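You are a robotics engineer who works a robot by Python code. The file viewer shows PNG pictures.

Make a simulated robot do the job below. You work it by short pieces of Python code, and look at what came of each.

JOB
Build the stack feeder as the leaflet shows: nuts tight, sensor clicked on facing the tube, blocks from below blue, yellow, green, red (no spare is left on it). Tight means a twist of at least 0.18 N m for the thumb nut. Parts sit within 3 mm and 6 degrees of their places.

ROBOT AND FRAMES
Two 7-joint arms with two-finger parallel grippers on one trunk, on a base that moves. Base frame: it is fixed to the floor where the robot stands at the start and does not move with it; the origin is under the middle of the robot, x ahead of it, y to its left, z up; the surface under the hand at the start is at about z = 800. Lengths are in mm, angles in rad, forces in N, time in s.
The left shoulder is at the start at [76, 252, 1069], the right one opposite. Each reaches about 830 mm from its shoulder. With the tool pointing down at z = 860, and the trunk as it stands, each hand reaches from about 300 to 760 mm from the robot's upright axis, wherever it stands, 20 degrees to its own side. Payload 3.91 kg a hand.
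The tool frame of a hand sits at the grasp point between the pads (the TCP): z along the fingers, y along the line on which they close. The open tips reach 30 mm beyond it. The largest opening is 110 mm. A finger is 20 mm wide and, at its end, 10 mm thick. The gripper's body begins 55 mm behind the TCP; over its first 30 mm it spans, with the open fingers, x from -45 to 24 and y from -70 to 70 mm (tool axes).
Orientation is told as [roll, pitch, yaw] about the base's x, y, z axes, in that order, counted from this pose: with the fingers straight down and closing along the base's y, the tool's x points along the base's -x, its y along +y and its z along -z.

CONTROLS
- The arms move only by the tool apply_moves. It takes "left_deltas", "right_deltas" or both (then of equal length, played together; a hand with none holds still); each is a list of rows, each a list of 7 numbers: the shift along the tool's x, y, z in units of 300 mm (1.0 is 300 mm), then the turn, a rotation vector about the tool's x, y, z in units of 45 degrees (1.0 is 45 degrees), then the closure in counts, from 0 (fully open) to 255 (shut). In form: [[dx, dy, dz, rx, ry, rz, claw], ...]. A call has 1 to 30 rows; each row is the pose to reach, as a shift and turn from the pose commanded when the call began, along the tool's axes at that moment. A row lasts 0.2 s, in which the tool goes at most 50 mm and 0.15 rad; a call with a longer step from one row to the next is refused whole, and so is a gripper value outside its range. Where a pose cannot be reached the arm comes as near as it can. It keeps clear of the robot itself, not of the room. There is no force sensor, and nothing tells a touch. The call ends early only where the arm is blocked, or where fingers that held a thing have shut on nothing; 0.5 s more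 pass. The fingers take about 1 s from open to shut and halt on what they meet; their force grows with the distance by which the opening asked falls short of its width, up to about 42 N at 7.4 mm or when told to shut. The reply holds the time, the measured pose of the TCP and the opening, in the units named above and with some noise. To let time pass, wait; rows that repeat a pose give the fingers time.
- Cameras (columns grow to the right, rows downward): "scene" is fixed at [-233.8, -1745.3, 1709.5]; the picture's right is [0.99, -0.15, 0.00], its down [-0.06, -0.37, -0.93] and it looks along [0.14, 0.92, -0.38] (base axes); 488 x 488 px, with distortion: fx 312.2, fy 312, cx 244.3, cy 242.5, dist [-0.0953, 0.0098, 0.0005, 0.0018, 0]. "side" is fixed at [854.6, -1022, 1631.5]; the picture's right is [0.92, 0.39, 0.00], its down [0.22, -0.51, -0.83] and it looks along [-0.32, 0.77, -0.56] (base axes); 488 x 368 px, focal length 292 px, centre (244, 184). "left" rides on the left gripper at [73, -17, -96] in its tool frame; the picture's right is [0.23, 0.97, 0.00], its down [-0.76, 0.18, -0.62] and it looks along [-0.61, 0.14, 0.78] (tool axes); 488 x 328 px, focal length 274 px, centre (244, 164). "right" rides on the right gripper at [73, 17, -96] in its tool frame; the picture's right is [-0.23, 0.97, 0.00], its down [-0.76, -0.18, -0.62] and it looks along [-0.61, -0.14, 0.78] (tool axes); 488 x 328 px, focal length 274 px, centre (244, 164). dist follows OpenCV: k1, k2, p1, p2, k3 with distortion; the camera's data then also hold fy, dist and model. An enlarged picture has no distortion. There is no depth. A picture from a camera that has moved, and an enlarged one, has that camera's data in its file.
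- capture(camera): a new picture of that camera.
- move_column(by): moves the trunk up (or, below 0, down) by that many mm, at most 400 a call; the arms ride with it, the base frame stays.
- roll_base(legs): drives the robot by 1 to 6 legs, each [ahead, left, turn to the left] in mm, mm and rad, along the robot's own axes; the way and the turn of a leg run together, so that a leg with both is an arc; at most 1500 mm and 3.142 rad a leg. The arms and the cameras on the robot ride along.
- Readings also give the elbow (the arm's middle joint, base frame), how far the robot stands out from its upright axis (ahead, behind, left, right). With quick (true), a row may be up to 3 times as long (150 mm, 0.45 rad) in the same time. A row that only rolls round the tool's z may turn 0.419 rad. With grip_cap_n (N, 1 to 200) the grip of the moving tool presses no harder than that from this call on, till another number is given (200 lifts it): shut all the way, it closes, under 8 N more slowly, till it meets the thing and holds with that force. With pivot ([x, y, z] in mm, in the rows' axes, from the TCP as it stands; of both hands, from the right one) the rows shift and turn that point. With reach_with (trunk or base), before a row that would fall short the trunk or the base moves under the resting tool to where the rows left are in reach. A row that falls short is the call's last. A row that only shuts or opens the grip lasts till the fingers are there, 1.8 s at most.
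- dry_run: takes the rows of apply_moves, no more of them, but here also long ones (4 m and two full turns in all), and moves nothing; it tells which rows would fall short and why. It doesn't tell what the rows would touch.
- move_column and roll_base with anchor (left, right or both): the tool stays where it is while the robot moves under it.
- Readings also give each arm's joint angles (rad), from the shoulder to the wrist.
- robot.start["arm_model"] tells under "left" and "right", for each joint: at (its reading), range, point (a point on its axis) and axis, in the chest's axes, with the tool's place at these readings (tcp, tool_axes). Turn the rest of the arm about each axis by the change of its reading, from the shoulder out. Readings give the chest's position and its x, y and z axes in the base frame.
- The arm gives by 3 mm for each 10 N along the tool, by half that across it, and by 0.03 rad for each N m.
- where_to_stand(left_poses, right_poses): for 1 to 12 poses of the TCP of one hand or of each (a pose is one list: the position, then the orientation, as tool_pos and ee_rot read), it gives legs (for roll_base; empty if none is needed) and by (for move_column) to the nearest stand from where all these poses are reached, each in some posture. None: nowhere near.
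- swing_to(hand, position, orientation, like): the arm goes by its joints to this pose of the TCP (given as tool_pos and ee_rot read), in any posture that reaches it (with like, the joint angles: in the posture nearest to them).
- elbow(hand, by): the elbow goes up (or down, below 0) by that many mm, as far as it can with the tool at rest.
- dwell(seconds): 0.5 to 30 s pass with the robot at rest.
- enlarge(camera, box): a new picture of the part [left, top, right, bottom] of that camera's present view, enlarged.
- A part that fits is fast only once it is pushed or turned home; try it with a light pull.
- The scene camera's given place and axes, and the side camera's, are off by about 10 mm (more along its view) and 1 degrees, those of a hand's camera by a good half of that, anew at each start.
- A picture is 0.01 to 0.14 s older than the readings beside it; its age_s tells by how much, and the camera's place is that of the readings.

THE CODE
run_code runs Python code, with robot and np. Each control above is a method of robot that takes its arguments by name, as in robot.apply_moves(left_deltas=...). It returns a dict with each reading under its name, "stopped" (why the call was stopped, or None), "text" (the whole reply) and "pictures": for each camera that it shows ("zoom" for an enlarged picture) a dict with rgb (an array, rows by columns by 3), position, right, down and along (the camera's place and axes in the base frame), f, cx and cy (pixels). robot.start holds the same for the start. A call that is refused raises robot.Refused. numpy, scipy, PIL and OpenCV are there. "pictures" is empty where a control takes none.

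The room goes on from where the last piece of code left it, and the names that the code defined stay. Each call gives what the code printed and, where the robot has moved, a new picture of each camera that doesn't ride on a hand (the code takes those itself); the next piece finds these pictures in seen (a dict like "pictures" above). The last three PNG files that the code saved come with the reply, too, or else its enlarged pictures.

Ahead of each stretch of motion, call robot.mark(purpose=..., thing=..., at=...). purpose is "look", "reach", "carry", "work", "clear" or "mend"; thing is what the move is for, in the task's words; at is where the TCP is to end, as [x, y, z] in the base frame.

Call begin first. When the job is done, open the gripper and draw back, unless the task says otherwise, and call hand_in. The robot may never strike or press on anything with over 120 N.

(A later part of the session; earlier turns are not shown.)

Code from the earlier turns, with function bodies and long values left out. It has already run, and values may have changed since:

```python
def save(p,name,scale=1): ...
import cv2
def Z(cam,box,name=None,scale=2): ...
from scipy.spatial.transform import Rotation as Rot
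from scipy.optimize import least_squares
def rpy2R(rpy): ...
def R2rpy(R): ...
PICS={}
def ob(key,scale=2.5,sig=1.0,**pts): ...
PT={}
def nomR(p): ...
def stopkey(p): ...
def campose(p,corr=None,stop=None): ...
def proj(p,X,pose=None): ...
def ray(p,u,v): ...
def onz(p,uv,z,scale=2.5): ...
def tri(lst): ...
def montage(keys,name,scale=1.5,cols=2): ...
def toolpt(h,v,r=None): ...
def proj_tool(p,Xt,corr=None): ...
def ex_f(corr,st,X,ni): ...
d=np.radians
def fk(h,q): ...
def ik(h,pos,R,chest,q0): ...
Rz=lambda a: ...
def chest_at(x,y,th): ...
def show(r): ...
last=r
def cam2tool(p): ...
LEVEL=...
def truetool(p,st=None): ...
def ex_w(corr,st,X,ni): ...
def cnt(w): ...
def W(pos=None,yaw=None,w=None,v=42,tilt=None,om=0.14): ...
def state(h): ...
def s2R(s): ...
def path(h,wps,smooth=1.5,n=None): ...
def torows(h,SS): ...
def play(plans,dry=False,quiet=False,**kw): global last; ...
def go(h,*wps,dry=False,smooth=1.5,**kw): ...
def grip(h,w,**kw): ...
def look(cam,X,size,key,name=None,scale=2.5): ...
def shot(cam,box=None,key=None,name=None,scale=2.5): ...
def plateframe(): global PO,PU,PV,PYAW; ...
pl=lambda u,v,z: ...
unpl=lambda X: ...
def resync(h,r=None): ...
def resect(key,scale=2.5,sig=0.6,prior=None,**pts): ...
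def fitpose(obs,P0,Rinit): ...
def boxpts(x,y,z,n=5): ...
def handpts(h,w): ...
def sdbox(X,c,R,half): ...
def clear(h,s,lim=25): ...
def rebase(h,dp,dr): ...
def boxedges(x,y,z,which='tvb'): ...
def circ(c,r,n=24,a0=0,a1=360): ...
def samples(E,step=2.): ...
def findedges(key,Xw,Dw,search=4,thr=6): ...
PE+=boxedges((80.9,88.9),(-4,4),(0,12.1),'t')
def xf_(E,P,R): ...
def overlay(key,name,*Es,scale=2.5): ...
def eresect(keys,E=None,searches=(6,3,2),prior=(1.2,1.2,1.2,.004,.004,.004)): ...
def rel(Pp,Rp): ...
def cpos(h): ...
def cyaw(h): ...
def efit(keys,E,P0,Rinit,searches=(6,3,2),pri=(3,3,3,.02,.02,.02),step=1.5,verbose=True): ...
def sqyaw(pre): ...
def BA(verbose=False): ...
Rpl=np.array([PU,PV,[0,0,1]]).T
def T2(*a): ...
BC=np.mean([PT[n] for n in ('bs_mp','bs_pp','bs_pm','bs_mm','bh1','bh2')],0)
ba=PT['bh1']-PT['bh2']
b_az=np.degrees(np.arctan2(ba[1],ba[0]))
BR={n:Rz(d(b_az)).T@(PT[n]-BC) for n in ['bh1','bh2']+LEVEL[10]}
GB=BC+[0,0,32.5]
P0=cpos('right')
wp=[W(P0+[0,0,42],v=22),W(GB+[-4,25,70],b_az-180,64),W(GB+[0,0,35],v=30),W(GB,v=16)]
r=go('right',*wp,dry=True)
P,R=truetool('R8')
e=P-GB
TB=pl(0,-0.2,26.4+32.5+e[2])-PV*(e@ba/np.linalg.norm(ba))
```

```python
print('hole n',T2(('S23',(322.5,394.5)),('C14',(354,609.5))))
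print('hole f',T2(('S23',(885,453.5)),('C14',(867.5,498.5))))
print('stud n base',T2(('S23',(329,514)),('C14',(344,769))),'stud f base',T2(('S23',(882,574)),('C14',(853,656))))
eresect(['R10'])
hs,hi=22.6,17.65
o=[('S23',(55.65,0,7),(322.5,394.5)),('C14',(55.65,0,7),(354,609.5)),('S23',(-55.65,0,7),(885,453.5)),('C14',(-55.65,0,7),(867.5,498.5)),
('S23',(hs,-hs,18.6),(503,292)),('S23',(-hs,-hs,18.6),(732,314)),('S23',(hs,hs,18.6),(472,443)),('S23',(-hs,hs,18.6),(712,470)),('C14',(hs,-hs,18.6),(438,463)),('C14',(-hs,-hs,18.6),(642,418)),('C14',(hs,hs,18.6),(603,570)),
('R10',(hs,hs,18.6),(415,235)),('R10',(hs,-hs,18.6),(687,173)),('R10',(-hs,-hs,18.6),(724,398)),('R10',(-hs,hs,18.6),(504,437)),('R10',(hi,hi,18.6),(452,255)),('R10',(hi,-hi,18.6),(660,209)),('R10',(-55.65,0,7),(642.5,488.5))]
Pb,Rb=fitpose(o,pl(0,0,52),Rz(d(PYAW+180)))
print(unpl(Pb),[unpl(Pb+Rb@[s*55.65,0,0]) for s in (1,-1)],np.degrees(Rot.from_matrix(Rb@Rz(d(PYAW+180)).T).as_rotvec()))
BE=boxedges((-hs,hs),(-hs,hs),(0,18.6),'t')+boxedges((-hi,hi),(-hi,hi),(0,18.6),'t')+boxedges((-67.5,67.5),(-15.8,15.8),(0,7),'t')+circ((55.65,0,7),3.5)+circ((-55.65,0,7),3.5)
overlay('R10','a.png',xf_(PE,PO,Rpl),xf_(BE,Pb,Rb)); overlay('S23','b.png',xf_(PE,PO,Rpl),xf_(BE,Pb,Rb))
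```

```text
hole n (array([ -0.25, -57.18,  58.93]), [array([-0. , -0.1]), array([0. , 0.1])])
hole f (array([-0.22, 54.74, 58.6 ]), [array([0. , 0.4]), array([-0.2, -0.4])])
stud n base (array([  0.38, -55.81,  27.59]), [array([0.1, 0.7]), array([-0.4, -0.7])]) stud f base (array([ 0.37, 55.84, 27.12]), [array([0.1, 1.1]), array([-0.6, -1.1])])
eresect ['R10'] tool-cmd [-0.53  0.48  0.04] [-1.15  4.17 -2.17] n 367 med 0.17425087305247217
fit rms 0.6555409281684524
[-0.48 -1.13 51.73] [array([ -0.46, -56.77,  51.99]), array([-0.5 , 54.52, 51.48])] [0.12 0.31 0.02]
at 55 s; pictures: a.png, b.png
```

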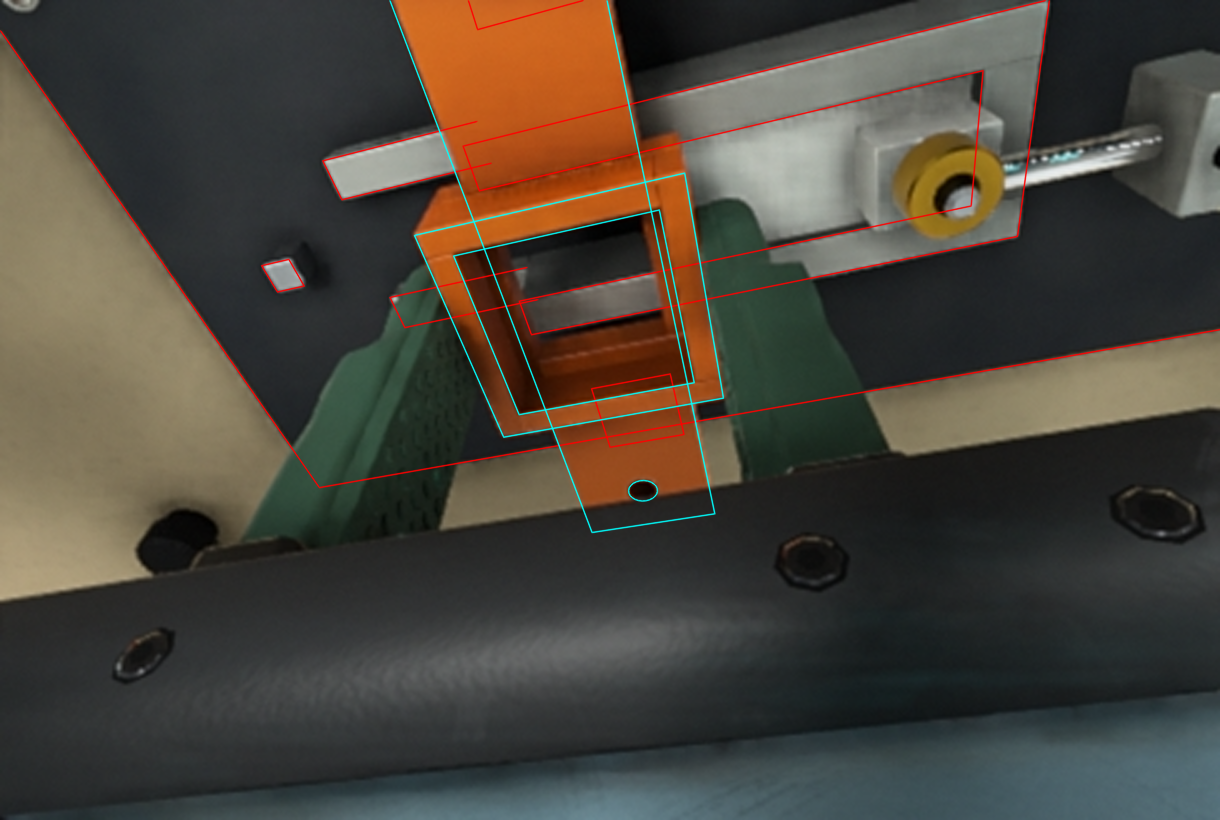

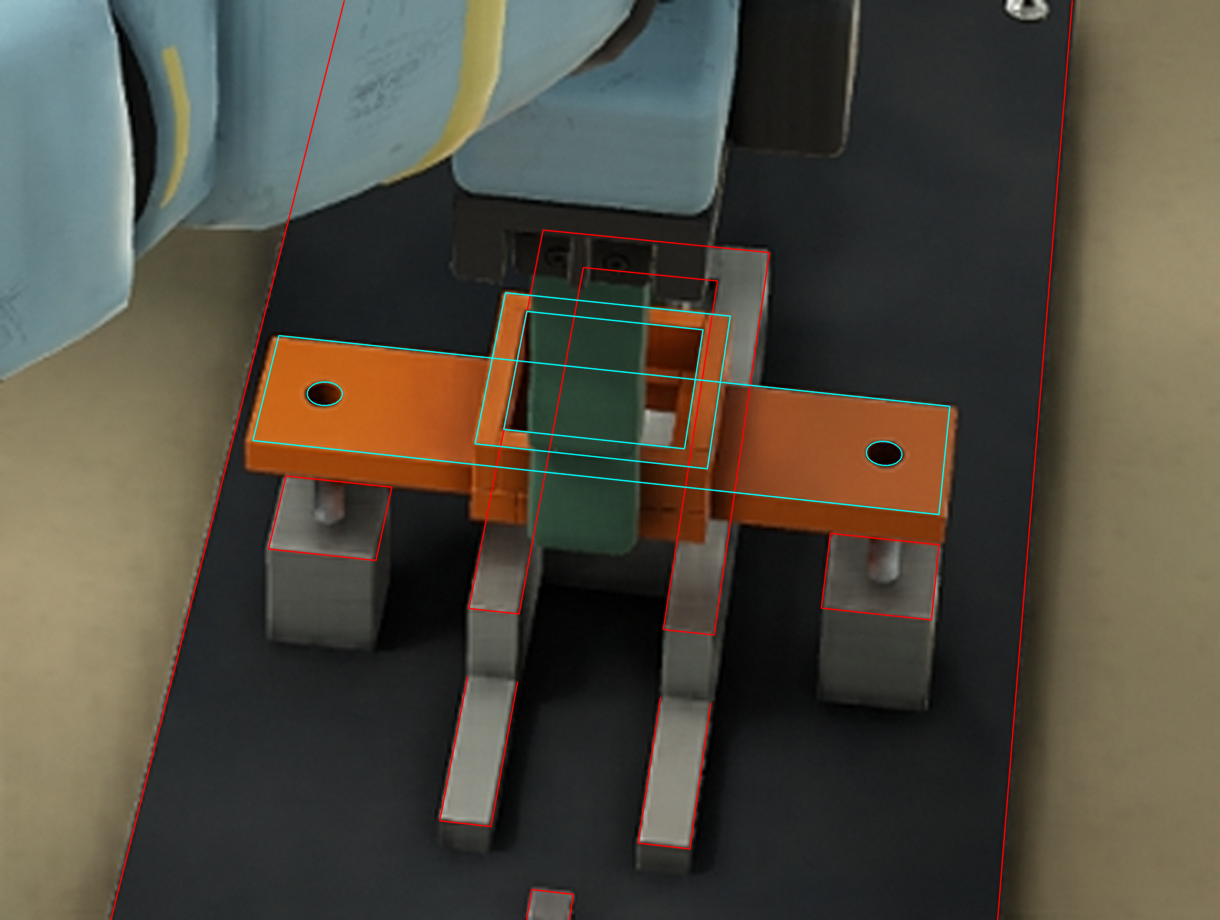

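```python
P0=cpos('right'); dl=PU*0.45+PV*1.15
go('right',W(P0+dl+[0,0,-1.5],v=3),W(P0+dl+[0,0,-9],v=4))
shot('right',None,'R11'); eresect(['R11']); e=truetool('R11')[0]-cpos('right')
dif=np.abs(PICS['R11']['rgb'][60:175,160:295].astype(float)[...,0]/PICS['R11']['rgb'][60:175,160:295].sum(-1).clip(30)-PICS['R10']['rgb'][60:175,160:295].astype(float)[...,0]/PICS['R10']['rgb'][60:175,160:295].sum(-1).clip(30)); print((dif>.2).mean())
if e[2]<1.0 and (dif>.2).mean()<.03:
    go('right',W(P0+dl+[0,0,-25.4],v=6))
shot('right',None,'R12','a.png'); look('side',pl(0,0,40),62,'S24','b.png'); look('scene',pl(0,0,40),36,'C15','c.png'); eresect(['R12'])
```

```text
right t 55.7 rows 5 cmd [ 559.66 -205.15  886.09] 14.44 err [ 0.14 -1.35  1.31] [ 2.16  3.65 -4.06] w 45.2 q [2.211, 0.417, -1.641, 1.981, -1.51, 1.508, -1.972] chest [205.5, -102.0, 1080.1]
eresect ['R11'] tool-cmd [0.3  0.3  0.53] [-0.5   3.81 -3.37] n 354 med 0.17353247235218103
0.006312399355877617
right t 57.0 rows 5 cmd [ 559.66 -205.15  869.69] 14.44 err [-0.56 -1.45  2.01] [-0.99  3.87 -2.05] w 45.2 q [2.185, 0.415, -1.66, 1.981, -1.543, 1.492, -1.97] chest [205.2, -101.9, 1080.2]
eresect ['R12'] tool-cmd [-0.04  0.06  1.89] [-2.6   3.29 -2.74] n 336 med 0.19204387587714364
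at 57 s; pictures: scene, side, a.png, b.png, c.png
```

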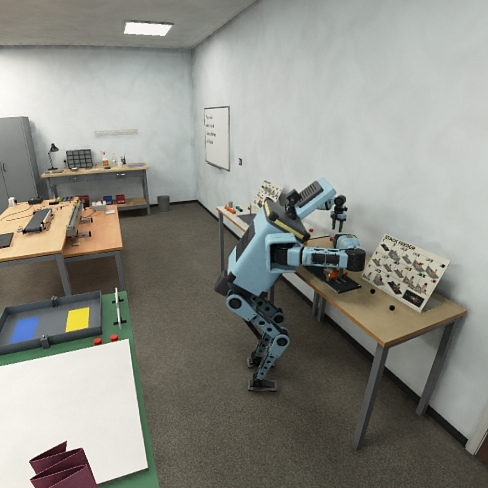

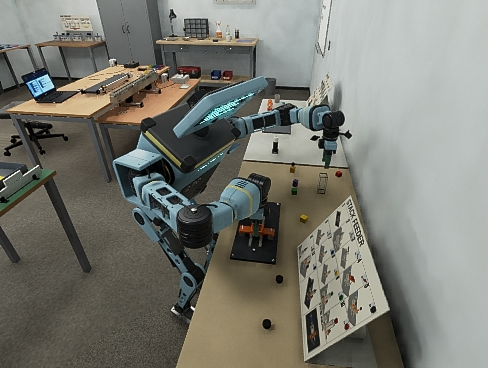

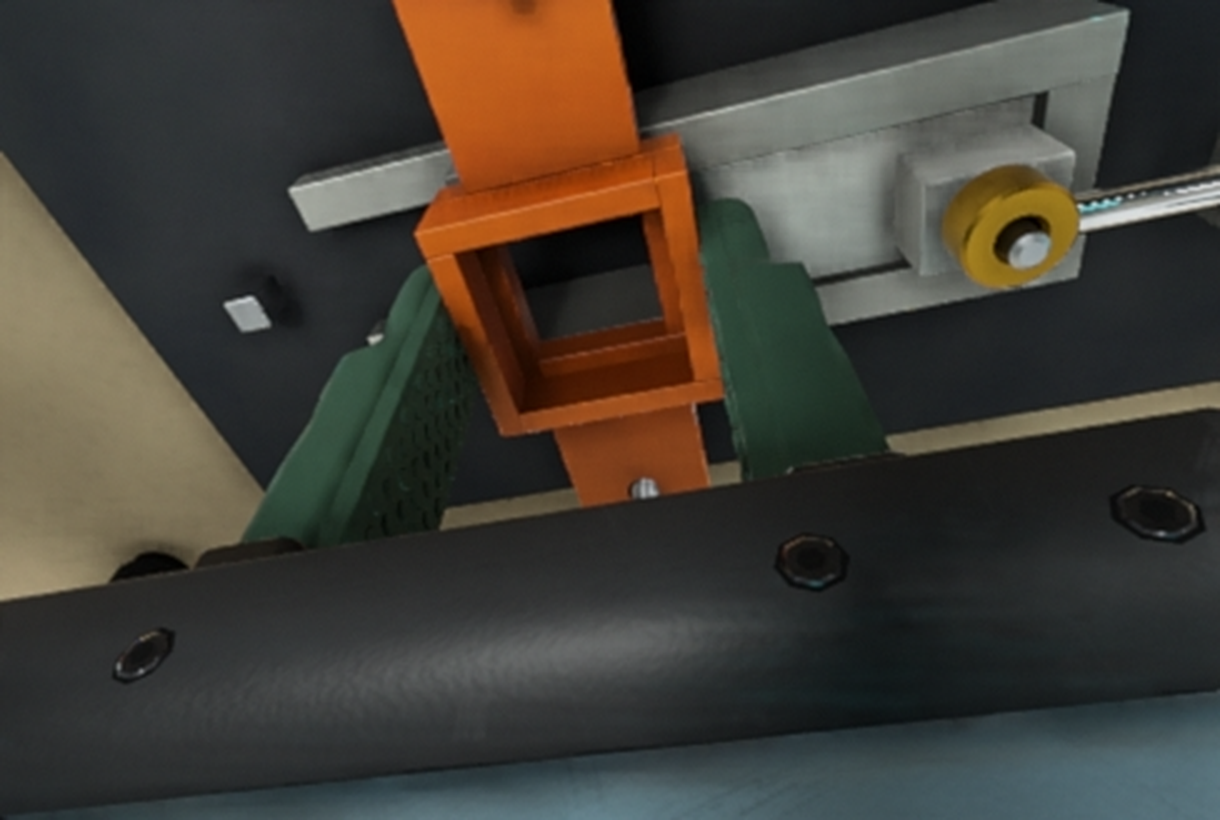

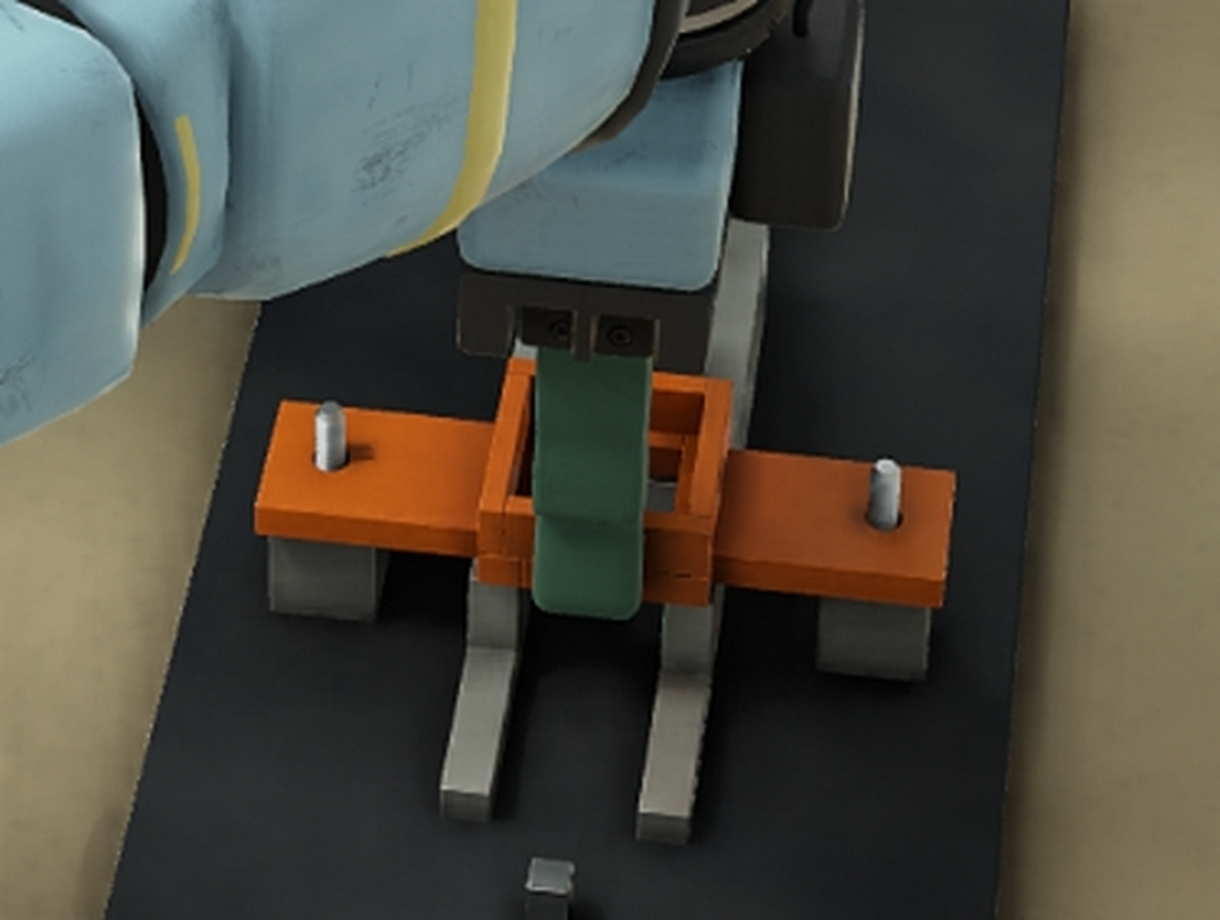

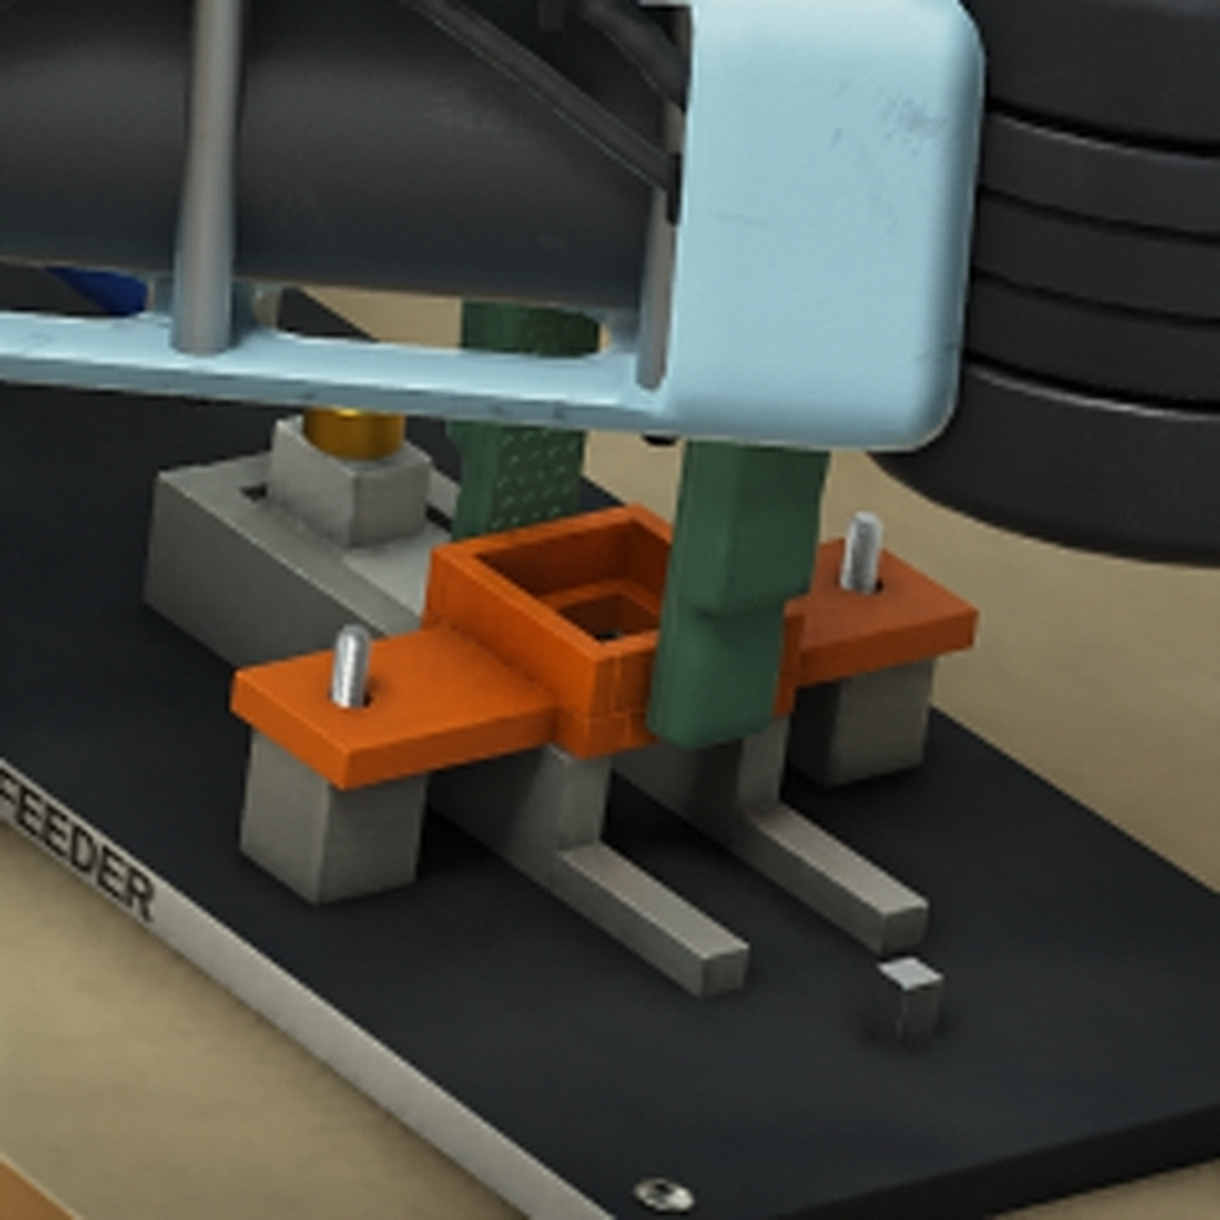

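```python
robot.mark(purpose='clear',thing='bridge',at=(cpos('right')+[0,0,40]).tolist())
grip('right',56)
shot('right',None,'R13'); eresect(['R13']); look('side',pl(0,0,40),62,'S25'); look('scene',pl(0,0,40),36,'C16')
BE=boxedges((-23,23),(-23,23),(0,18.6),'t')+boxedges((-hi,hi),(-hi,hi),(0,18.6),'t')
for s in (1,-1): BE+=[((s*68.8,-15.8,7),(s*68.8,15.8,7)),((s*30,15.8,7),(s*68.8,15.8,7)),((s*30,-15.8,7),(s*68.8,-15.8,7)),((s*25,15.8,0),(s*68.8,15.8,0))]
for ks in (['R12','S24','C15'],['R13','S25','C16']):
    Pb,Rb=efit(ks,BE,pl(0,0,27.3),Rz(d(PYAW+180)),searches=(4,2,1.5)); print(unpl(Pb),np.degrees(Rot.from_matrix(Rb@Rz(d(PYAW+180)).T).as_rotvec()))
overlay('C16','a.png',xf_(PE,PO,Rpl),xf_(BE,Pb,Rb))
for i in '12':
    look('side',PT['nut'+i]-[0,0,8],24,'Sn'+i); look('scene',PT['nut'+i]-[0,0,8],16,'Cn'+i)
montage(['Sn1','Cn1','Sn2','Cn2'],'b.png',1.25)
print([PICS[k]['f'] for k in ['Sn1','Cn1']],PT['nut1'],PT['nut2'])
```

```text
right t 57.6 rows 1 cmd [ 559.66 -205.15  869.69] 14.44 err [-0.36 -0.95  0.21] [-2.93  3.38 -2.05] w 56.3 q [2.182, 0.415, -1.663, 1.981, -1.548, 1.491, -1.97] chest [205.6, -102.0, 1080.1]
eresect ['R13'] tool-cmd [ 0.14 -0.1  -0.29] [-2.71  4.49 -2.32] n 321 med 0.19549937465693504
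efit n 735 med 0.29587719084981495 shift [ 0.46 -0.05  0.17]
[ 0.17  0.44 27.47] [ 1.    0.14 -0.16]
efit n 869 med 0.2769159822859203 shift [ 0.59 -0.42  0.48]
[ 0.55  0.46 27.78] [ 0.68  0.18 -0.03]
[4673.9, 4296.0] [ 705.53 -367.44  817.16] [ 719.87 -536.04  817.1 ]
at 58 s; pictures: scene, side, a.png, b.png
```

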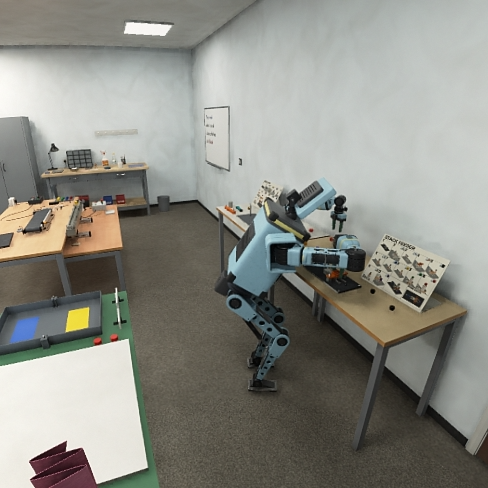

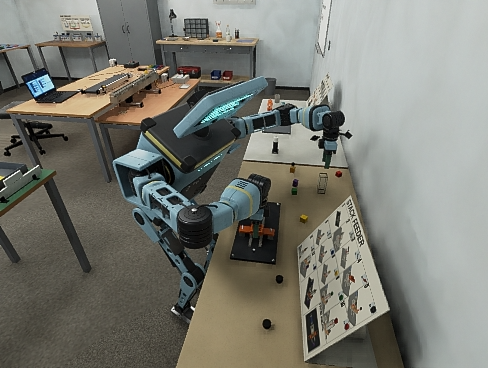

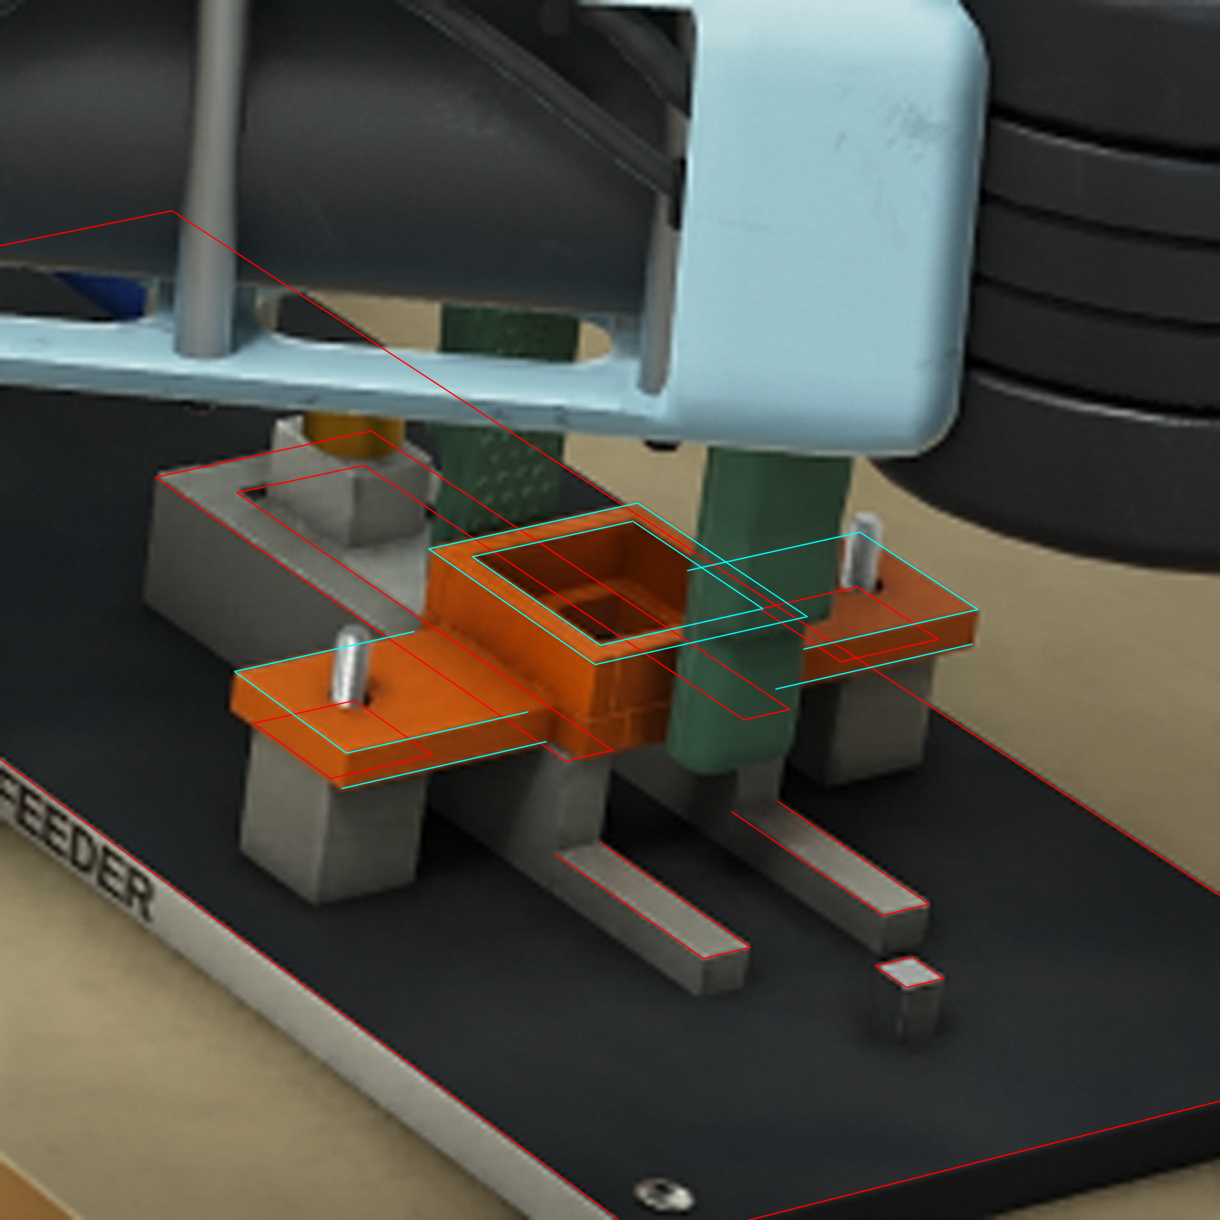

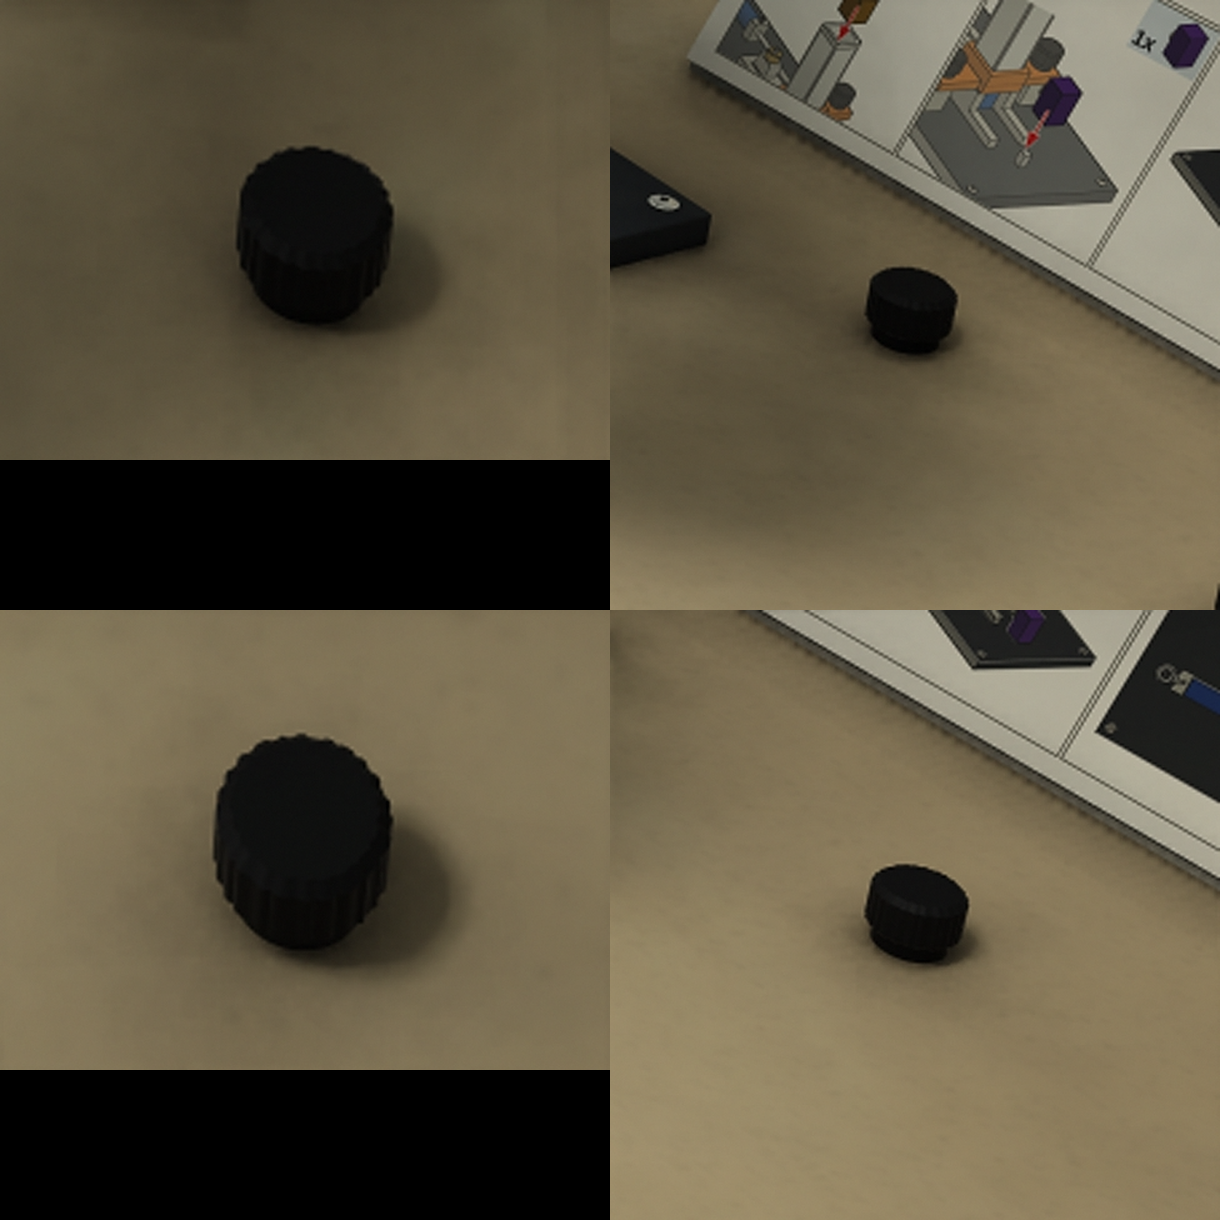

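```python
TH=np.radians(np.arange(0,360,10)); DIRS=np.c_[np.cos(TH),np.sin(TH)]
def blobsupport(key,X,thr=None):
    p=PICS[key]; g=cv2.resize(p['rgb'].astype(np.float32).mean(-1),None,fx=4,fy=4,interpolation=cv2.INTER_CUBIC)
    uv=(proj(p,X)*4).astype(int); m=(g<(thr or 45)).astype(np.uint8); n,lab=cv2.connectedComponents(m)
    ys,xs=np.nonzero(lab==lab[uv[1],uv[0]]); Q=(np.c_[xs,ys]+.5)/4; return (Q@DIRS.T).max(0)
AA=np.radians(np.arange(0,360,5))
def nutpts(sh):
    r,H,rt,zc,zk,rh=sh; return np.vstack([np.c_[a*np.cos(AA),a*np.sin(AA),AA*0+z] for a,z in((rt,H),(r,zc),(r,zk),(rh,0))])
SUP=[(i,k,blobsupport(k,PT['nut'+str(i+1)]-[0,0,6],t)) for i,k,t in((0,'Sn1',42),(0,'Cn1',40),(1,'Sn2',50),(1,'Cn2',50),(0,'R1b',48),(0,'R0c',52),(1,'R0c',52))]
sh0=np.array([13.4,18,12,16.5,6,10])
def f(x): return np.concatenate([((proj(k,nutpts(x[4:])+[x[2*i],x[2*i+1],800.25])@DIRS.T).max(0)-h) for i,k,h in SUP]+[(x[4:]-sh0)*.5])
s=least_squares(f,[*PT['nut1'][:2],*PT['nut2'][:2],*sh0],loss='soft_l1'); print(s.x,np.abs(s.fun).mean())
NUT=[np.array([*s.x[:2],800.25]),np.array([*s.x[2:4],800.25])]; NSH=s.x[4:]
ch=(np.array(last['chest position']),np.array(last['chest axes']).T)
for nm,X in (('nut1',NUT[0]+[0,0,33]),('nut2',NUT[1]+[0,0,33]),('sf',pl(0,55.5,75)),('sn',pl(0,-55.5,75))):
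    q,e,el=ik('right',X,rpy2R([0,0,0]),ch,np.array(last['right_joint angles'])); print(nm,q,clear('right',np.array([*X,0,0,0,42]),40))
print([ (y,clear('right',np.array([*pl(0,55.5,67),d(y),0,0,36]),30)) for y in range(0,360,45)])
```

```text
[ 706.83 -366.8   722.16 -535.47   14.23   17.05   12.07   14.24    1.11   13.64] 2.335539581787439
nut1 [ 2.12  0.56 -1.69  1.43 -1.56  1.44 -2.41] [('fing', 'table', 2.8), ('fing', 'plate', 39.7)]
nut2 [ 2.11  0.74 -1.69  1.17 -1.53  1.44 -2.86] [('fing', 'table', 2.8)]
sf [ 2.2   0.32 -1.64  1.75 -1.51  1.51 -1.86] [('fing', 'U', 23.4), ('fing', 'studf', 6.5)]
sn [ 2.21  0.49 -1.64  2.19 -1.52  1.5  -1.58] [('fing', 'U', 22.9), ('fing', 'studn', 6.5)]
[(0, [('fing', 'U', 17.8), ('fing', 'studf', 3.6)]), (45, [('fing', 'U', 13.2), ('fing', 'studf', 1.7)]), (90, [('fing', 'U', 10.4), ('fing', 'studf', 3.6)]), (135, [('fing', 'U', 10.5), ('fing', 'studf', 1.7)]), (180, [('fing', 'U', 17.8), ('fing', 'studf', 3.6)]), (225, [('fing', 'U', 13.2), ('fing', 'studf', 1.7)]), (270, [('fing', 'U', 10.4), ('fing', 'studf', 3.6)]), (315, [('fing', 'U', 10.5), ('fing', 'studf', 1.7)])]
at 58 s; pictures: none, as the robot has not moved
```

```python
def blobsupport(key,X,thr=None):
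    p=PICS[key]; im=cv2.resize(cv2.GaussianBlur(p['rgb'].astype(np.float32),(0,0),.6),None,fx=4,fy=4,interpolation=cv2.INTER_CUBIC)
    uv=(proj(p,X)*4).astype(int); g=im[...,0]+2.5*(im[...,0]-im[...,2])
    m=cv2.morphologyEx((g<(thr or 50)).astype(np.uint8),cv2.MORPH_OPEN,np.ones((7,7),np.uint8)); n,lab=cv2.connectedComponents(m)
    ys,xs=np.nonzero(lab==lab[uv[1],uv[0]]); Q=(np.c_[xs,ys]+.5)/4; return (Q@DIRS.T).max(0)
SUP=[(i,k,blobsupport(k,PT['nut'+str(i+1)]-[0,0,6],65)) for i,k in((0,'Sn1'),(0,'Cn1'),(1,'Sn2'),(1,'Cn2'),(0,'R1b'),(0,'R0c'),(1,'R0c'))]
s=least_squares(f,[*PT['nut1'][:2],*PT['nut2'][:2],*sh0],loss='soft_l1'); print(s.x,np.abs(s.fun).mean())
NUT=[np.array([*s.x[:2],800.25]),np.array([*s.x[2:4],800.25])]; NSH=s.x[4:]
assert np.abs(s.fun).mean()<0.9
GN=NUT[0]+[0,0,33.5]; P0=cpos('right')
wp=[W(P0+[0,0,32],v=20),W(GN+[0,0,62],20,42),W(GN,v=18)]
r=go('right',*wp,dry=True)
if 'every row' in r['text']:
    robot.mark(purpose='reach',thing='thumb nut',at=GN.tolist())
    go('right',*wp)
    shot('right',None,'R14'); look('right',NUT[0]+[0,0,9],150,'R14z'); look('side',NUT[0]+[0,0,9],40,'S26','c.png')
    eresect(['R14'])
    NE=circ((0,0,NSH[1]),NSH[2])+circ((0,0,NSH[3]),NSH[0])+circ((0,0,NSH[4]),NSH[0])+circ((0,0,0),NSH[5])
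    overlay('R14','a.png',xf_(PE,PO,Rpl),xf_(NE,NUT[0],np.eye(3))); overlay('R14z','b.png',[],xf_(NE,NUT[0],np.eye(3)))
```

```text
[ 706.2  -367.46  720.42 -536.28   12.81   17.86   11.3    16.62    5.67   11.39] 0.9071923557075116
Traceback (most recent call last):
  File "code47", line 10, in <module>
    assert np.abs(s.fun).mean()<0.9
           ^^^^^^^^^^^^^^^^^^^^^^^^
AssertionError
at 58 s; pictures: none, as the robot has not moved
```

```python
NSH=np.array([13.2,17.8,11.5,16.4,5.7,10.]); NUT[0][:2]=[705.9,-367.45]; NUT[1][:2]=[720.2,-536.2]
GN=NUT[0]+[0,0,33.5]; P0=cpos('right')
wp=[W(P0+[0,0,32],v=20),W(GN+[0,0,62],20,42),W(GN,v=18)]
r=go('right',*wp,dry=True)
if 'every row' in r['text']:
    robot.mark(purpose='reach',thing='thumb nut',at=GN.tolist())
    go('right',*wp)
    shot('right',None,'R14'); look('right',NUT[0]+[0,0,9],150,'R14z'); look('side',NUT[0]+[0,0,9],40,'S26','c.png')
    eresect(['R14'])
    NE=circ((0,0,NSH[1]),NSH[2])+circ((0,0,NSH[3]),NSH[0])+circ((0,0,NSH[4]),NSH[0])+circ((0,0,0),NSH[5])
    overlay('R14','a.png',xf_(PE,PO,Rpl),xf_(NE,NUT[0],np.eye(3))); overlay('R14z','b.png',[],xf_(NE,NUT[0],np.eye(3)))
```

```text
12 rows; dry: every row is in reach
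right t 60.3 rows 12 cmd [ 705.9  -367.45  833.75] 20.0 err [-0.5  -1.45 -0.45] [-2.31  3.42  0.94] w 42.4 q [2.093, 0.571, -1.665, 1.435, -1.581, 1.461, -2.766] chest [206.1, -102.3, 1082.6]
eresect ['R14'] tool-cmd [-2.45  0.45 -0.65] [0.31 2.84 1.47] n 28 med 0.15771948741855046
at 60 s; pictures: scene, side, c.png, a.png, b.png
```

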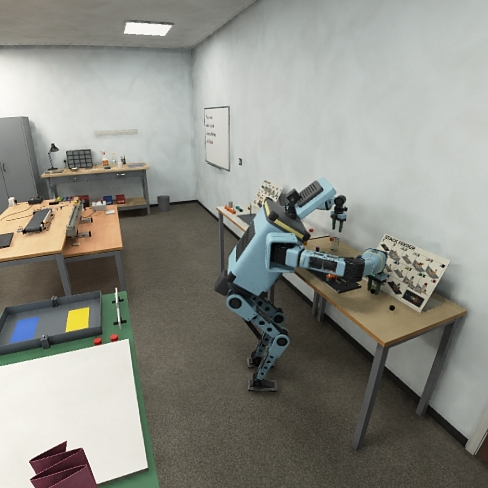

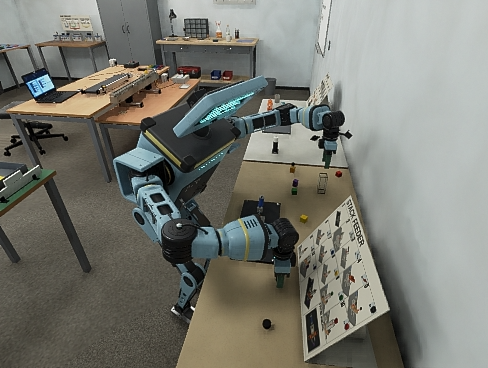

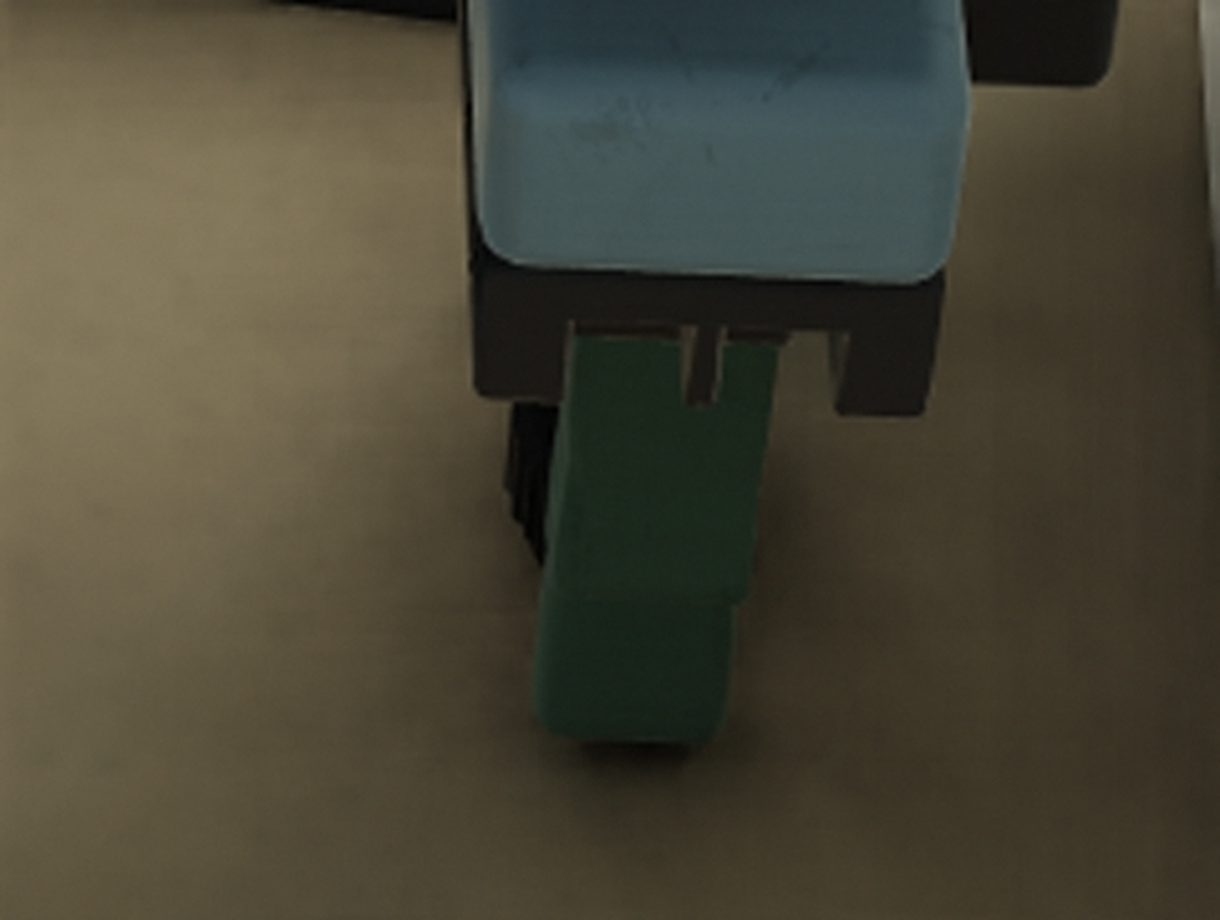

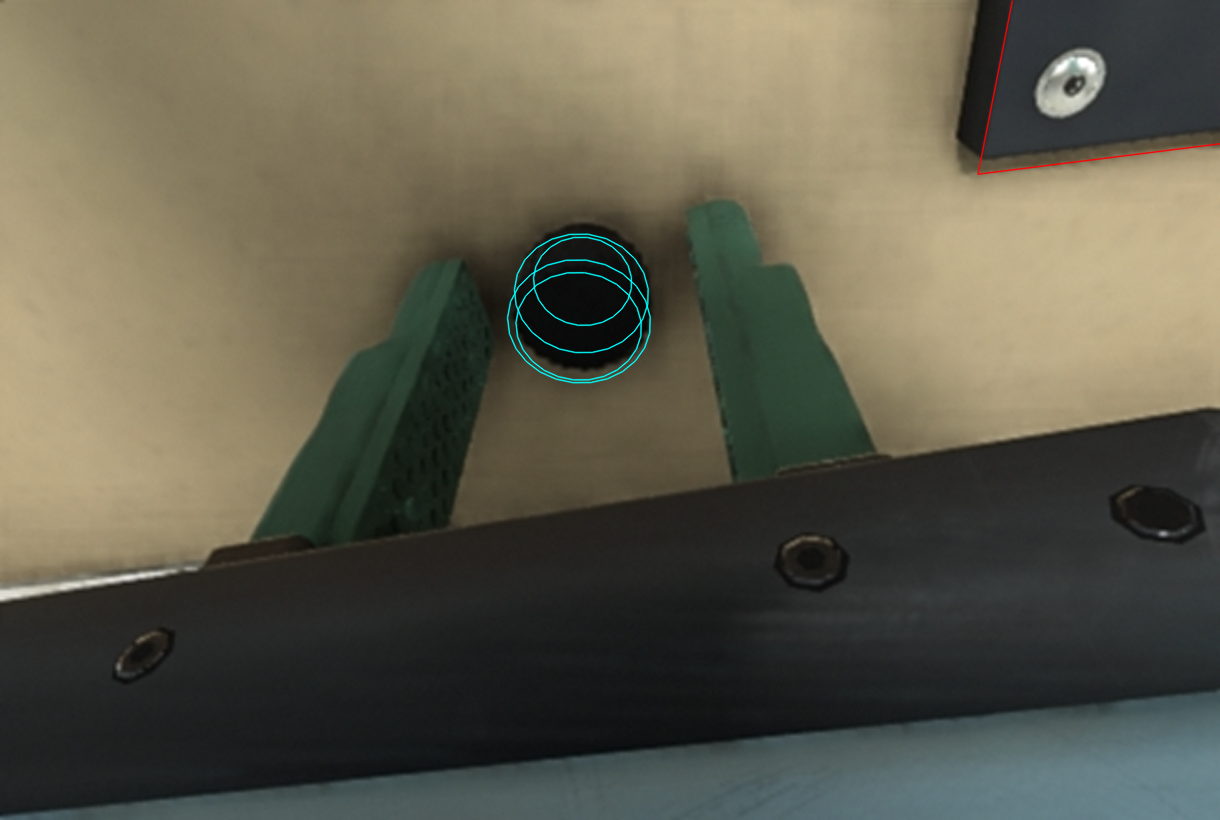

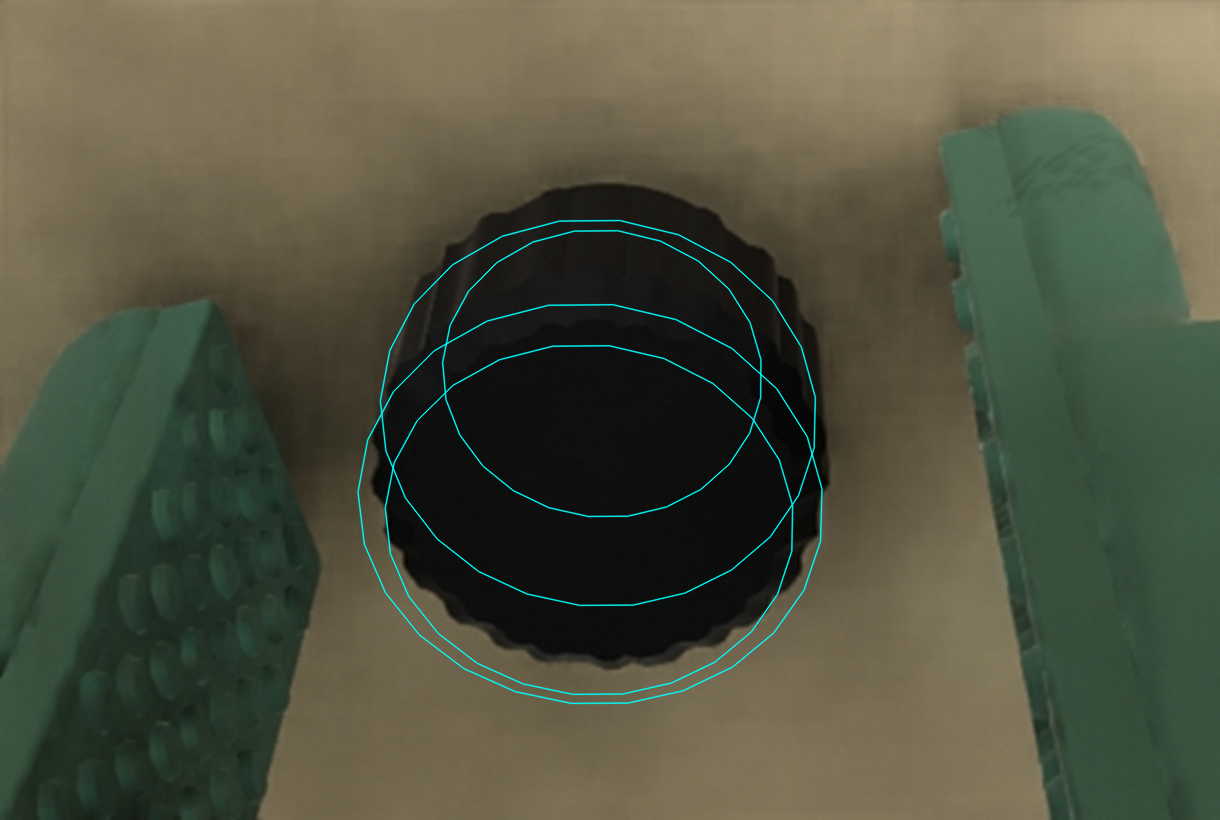

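```python
resect('R14',prior=[1,1,.7,.003,.003,.003],s_fR=(1075,84),fR=(980,157))
def nutfit(key,X0,thr=70):
    h=blobsupport(key,X0+[0,0,12],thr)
    s=least_squares(lambda x:(proj(key,nutpts(NSH)+X0+[x[0],x[1],0])@DIRS.T).max(0)+x[2]-h,[0,0,0],loss='soft_l1'); print('nutfit',s.x,np.abs(s.fun).mean()); return X0+[s.x[0],s.x[1],0]
X=nutfit('R14z',NUT[0]); P,R=truetool('R14'); print(R.T@(X+[0,0,11]-P),X-P)
overlay('R14z','b.png',[],xf_(NE,X,np.eye(3)))
```

```text
resect R14 tool-cmd [-0.04  0.53 -0.22] [-0.01 -0.37  1.07] rms 0.9290018490832991
nutfit [ 0.29  0.42 -2.39] 0.2839621691215096
[-0.27 -0.21 22.28] [  0.34  -0.11 -33.28]
at 60 s; pictures: b.png
```

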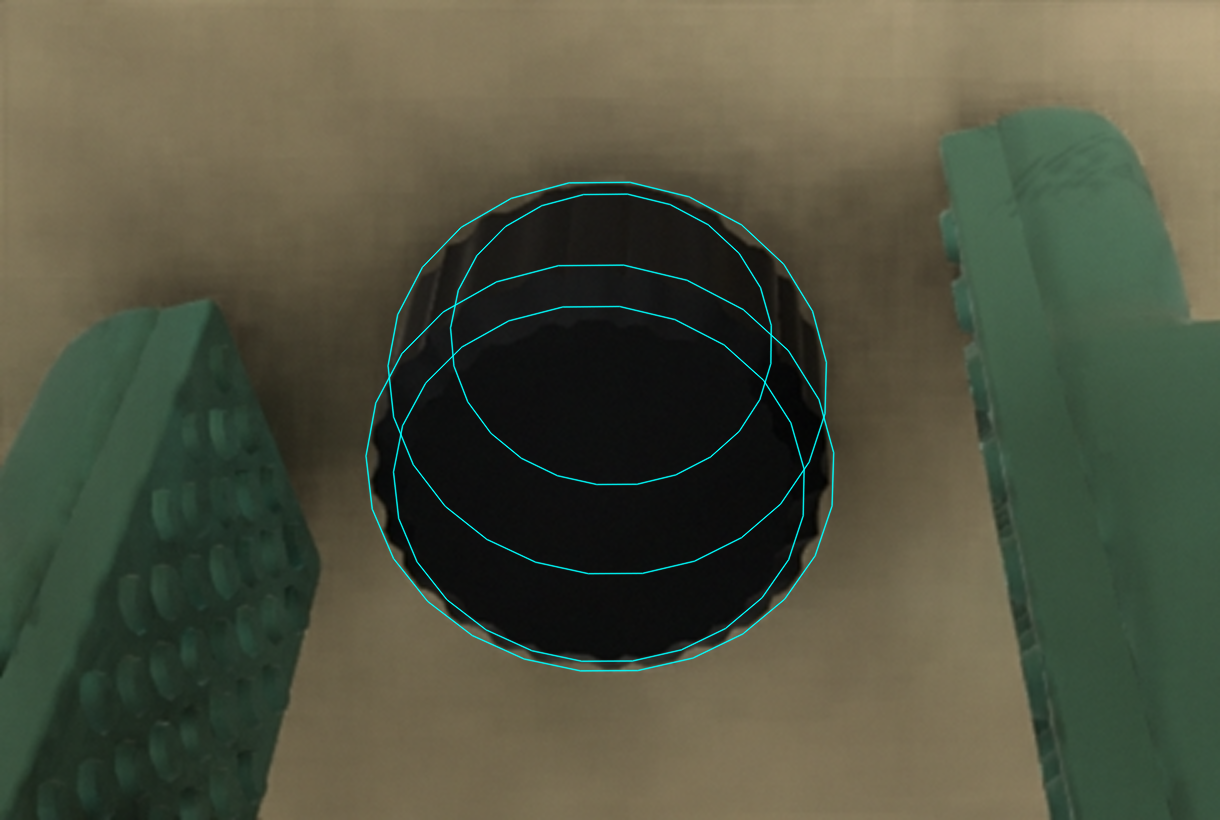

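```python
grip('right',0,grip_cap_n=24)
look('right',NUT[0]+[0,0,9],150,'R15z')
rebase('right',[0,0.3,0],[-1,2.5,0])
SF=pl(0.1,55.6,0); SN=pl(0.0,-55.8,0)
robot.mark(purpose='carry',thing='thumb nut',at=(SF+[0,0,76]).tolist())
go('right',W(GN+[0,0,35],v=20),W(SF+[0,0,103],57,tilt=[0,0],v=36),W(SF+[0,0,84],v=12))
shot('right',None,'R16'); look('side',SF+[0,0,50],40,'S27'); look('scene',SF+[0,0,50],26,'C17'); shot('right',[166,68,316,169],'R16z')
PE2=[e for e in PE if not (abs(e[0][1])>40 and e[0][2]>20) and not(e[0][2]>20 and max(e[0][0],e[1][0])>0)]+[((-96.2,s*24.4,26.4),(-26,s*24.4,26.4)) for s in(1,-1)]
Pb=pl(0.3,0.45,27.5); Rb=Rz(d(PYAW+180)); WE=xf_(PE2,PO,Rpl)+xf_(BE,Pb,Rb)
eresect(['R16'],WE); P,R=truetool('R16'); Xn=P+R@[-.27,0,33.3]; print(unpl(Xn))
for k,n in (('R16','a.png'),('S27','b.png'),('C17','c.png')): overlay(k,n,WE+[(SF+[0,0,34],SF+[0,0,80])],xf_(NE,Xn,np.eye(3)))
```

```text
right t 61.8 rows 1 cmd [ 705.9  -367.45  833.75] 20.0 err [-0.5  -1.35 -0.35] [-2.31  3.42  0.94] w 24.7 q [2.093, 0.571, -1.665, 1.435, -1.583, 1.461, -2.766] chest [206.1, -102.2, 1082.6]
right t 64.3 rows 11 cmd [ 613.28 -190.98  894.91] 57.0 err [-0.38 -2.32  0.89] [ 0.88 -4.15  1.16] w 24.7 q [2.189, 0.332, -1.6, 1.756, -1.518, 1.55, -2.855] chest [206.3, -101.7, 1081.3]
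eresect ['R16'] tool-cmd [-0.44  0.28 -0.47] [-0.11 -4.28  3.15] n 298 med 0.19425862416599093
[-0.43 55.58 50.23]
at 64 s; pictures: scene, side, a.png, b.png, c.png
```

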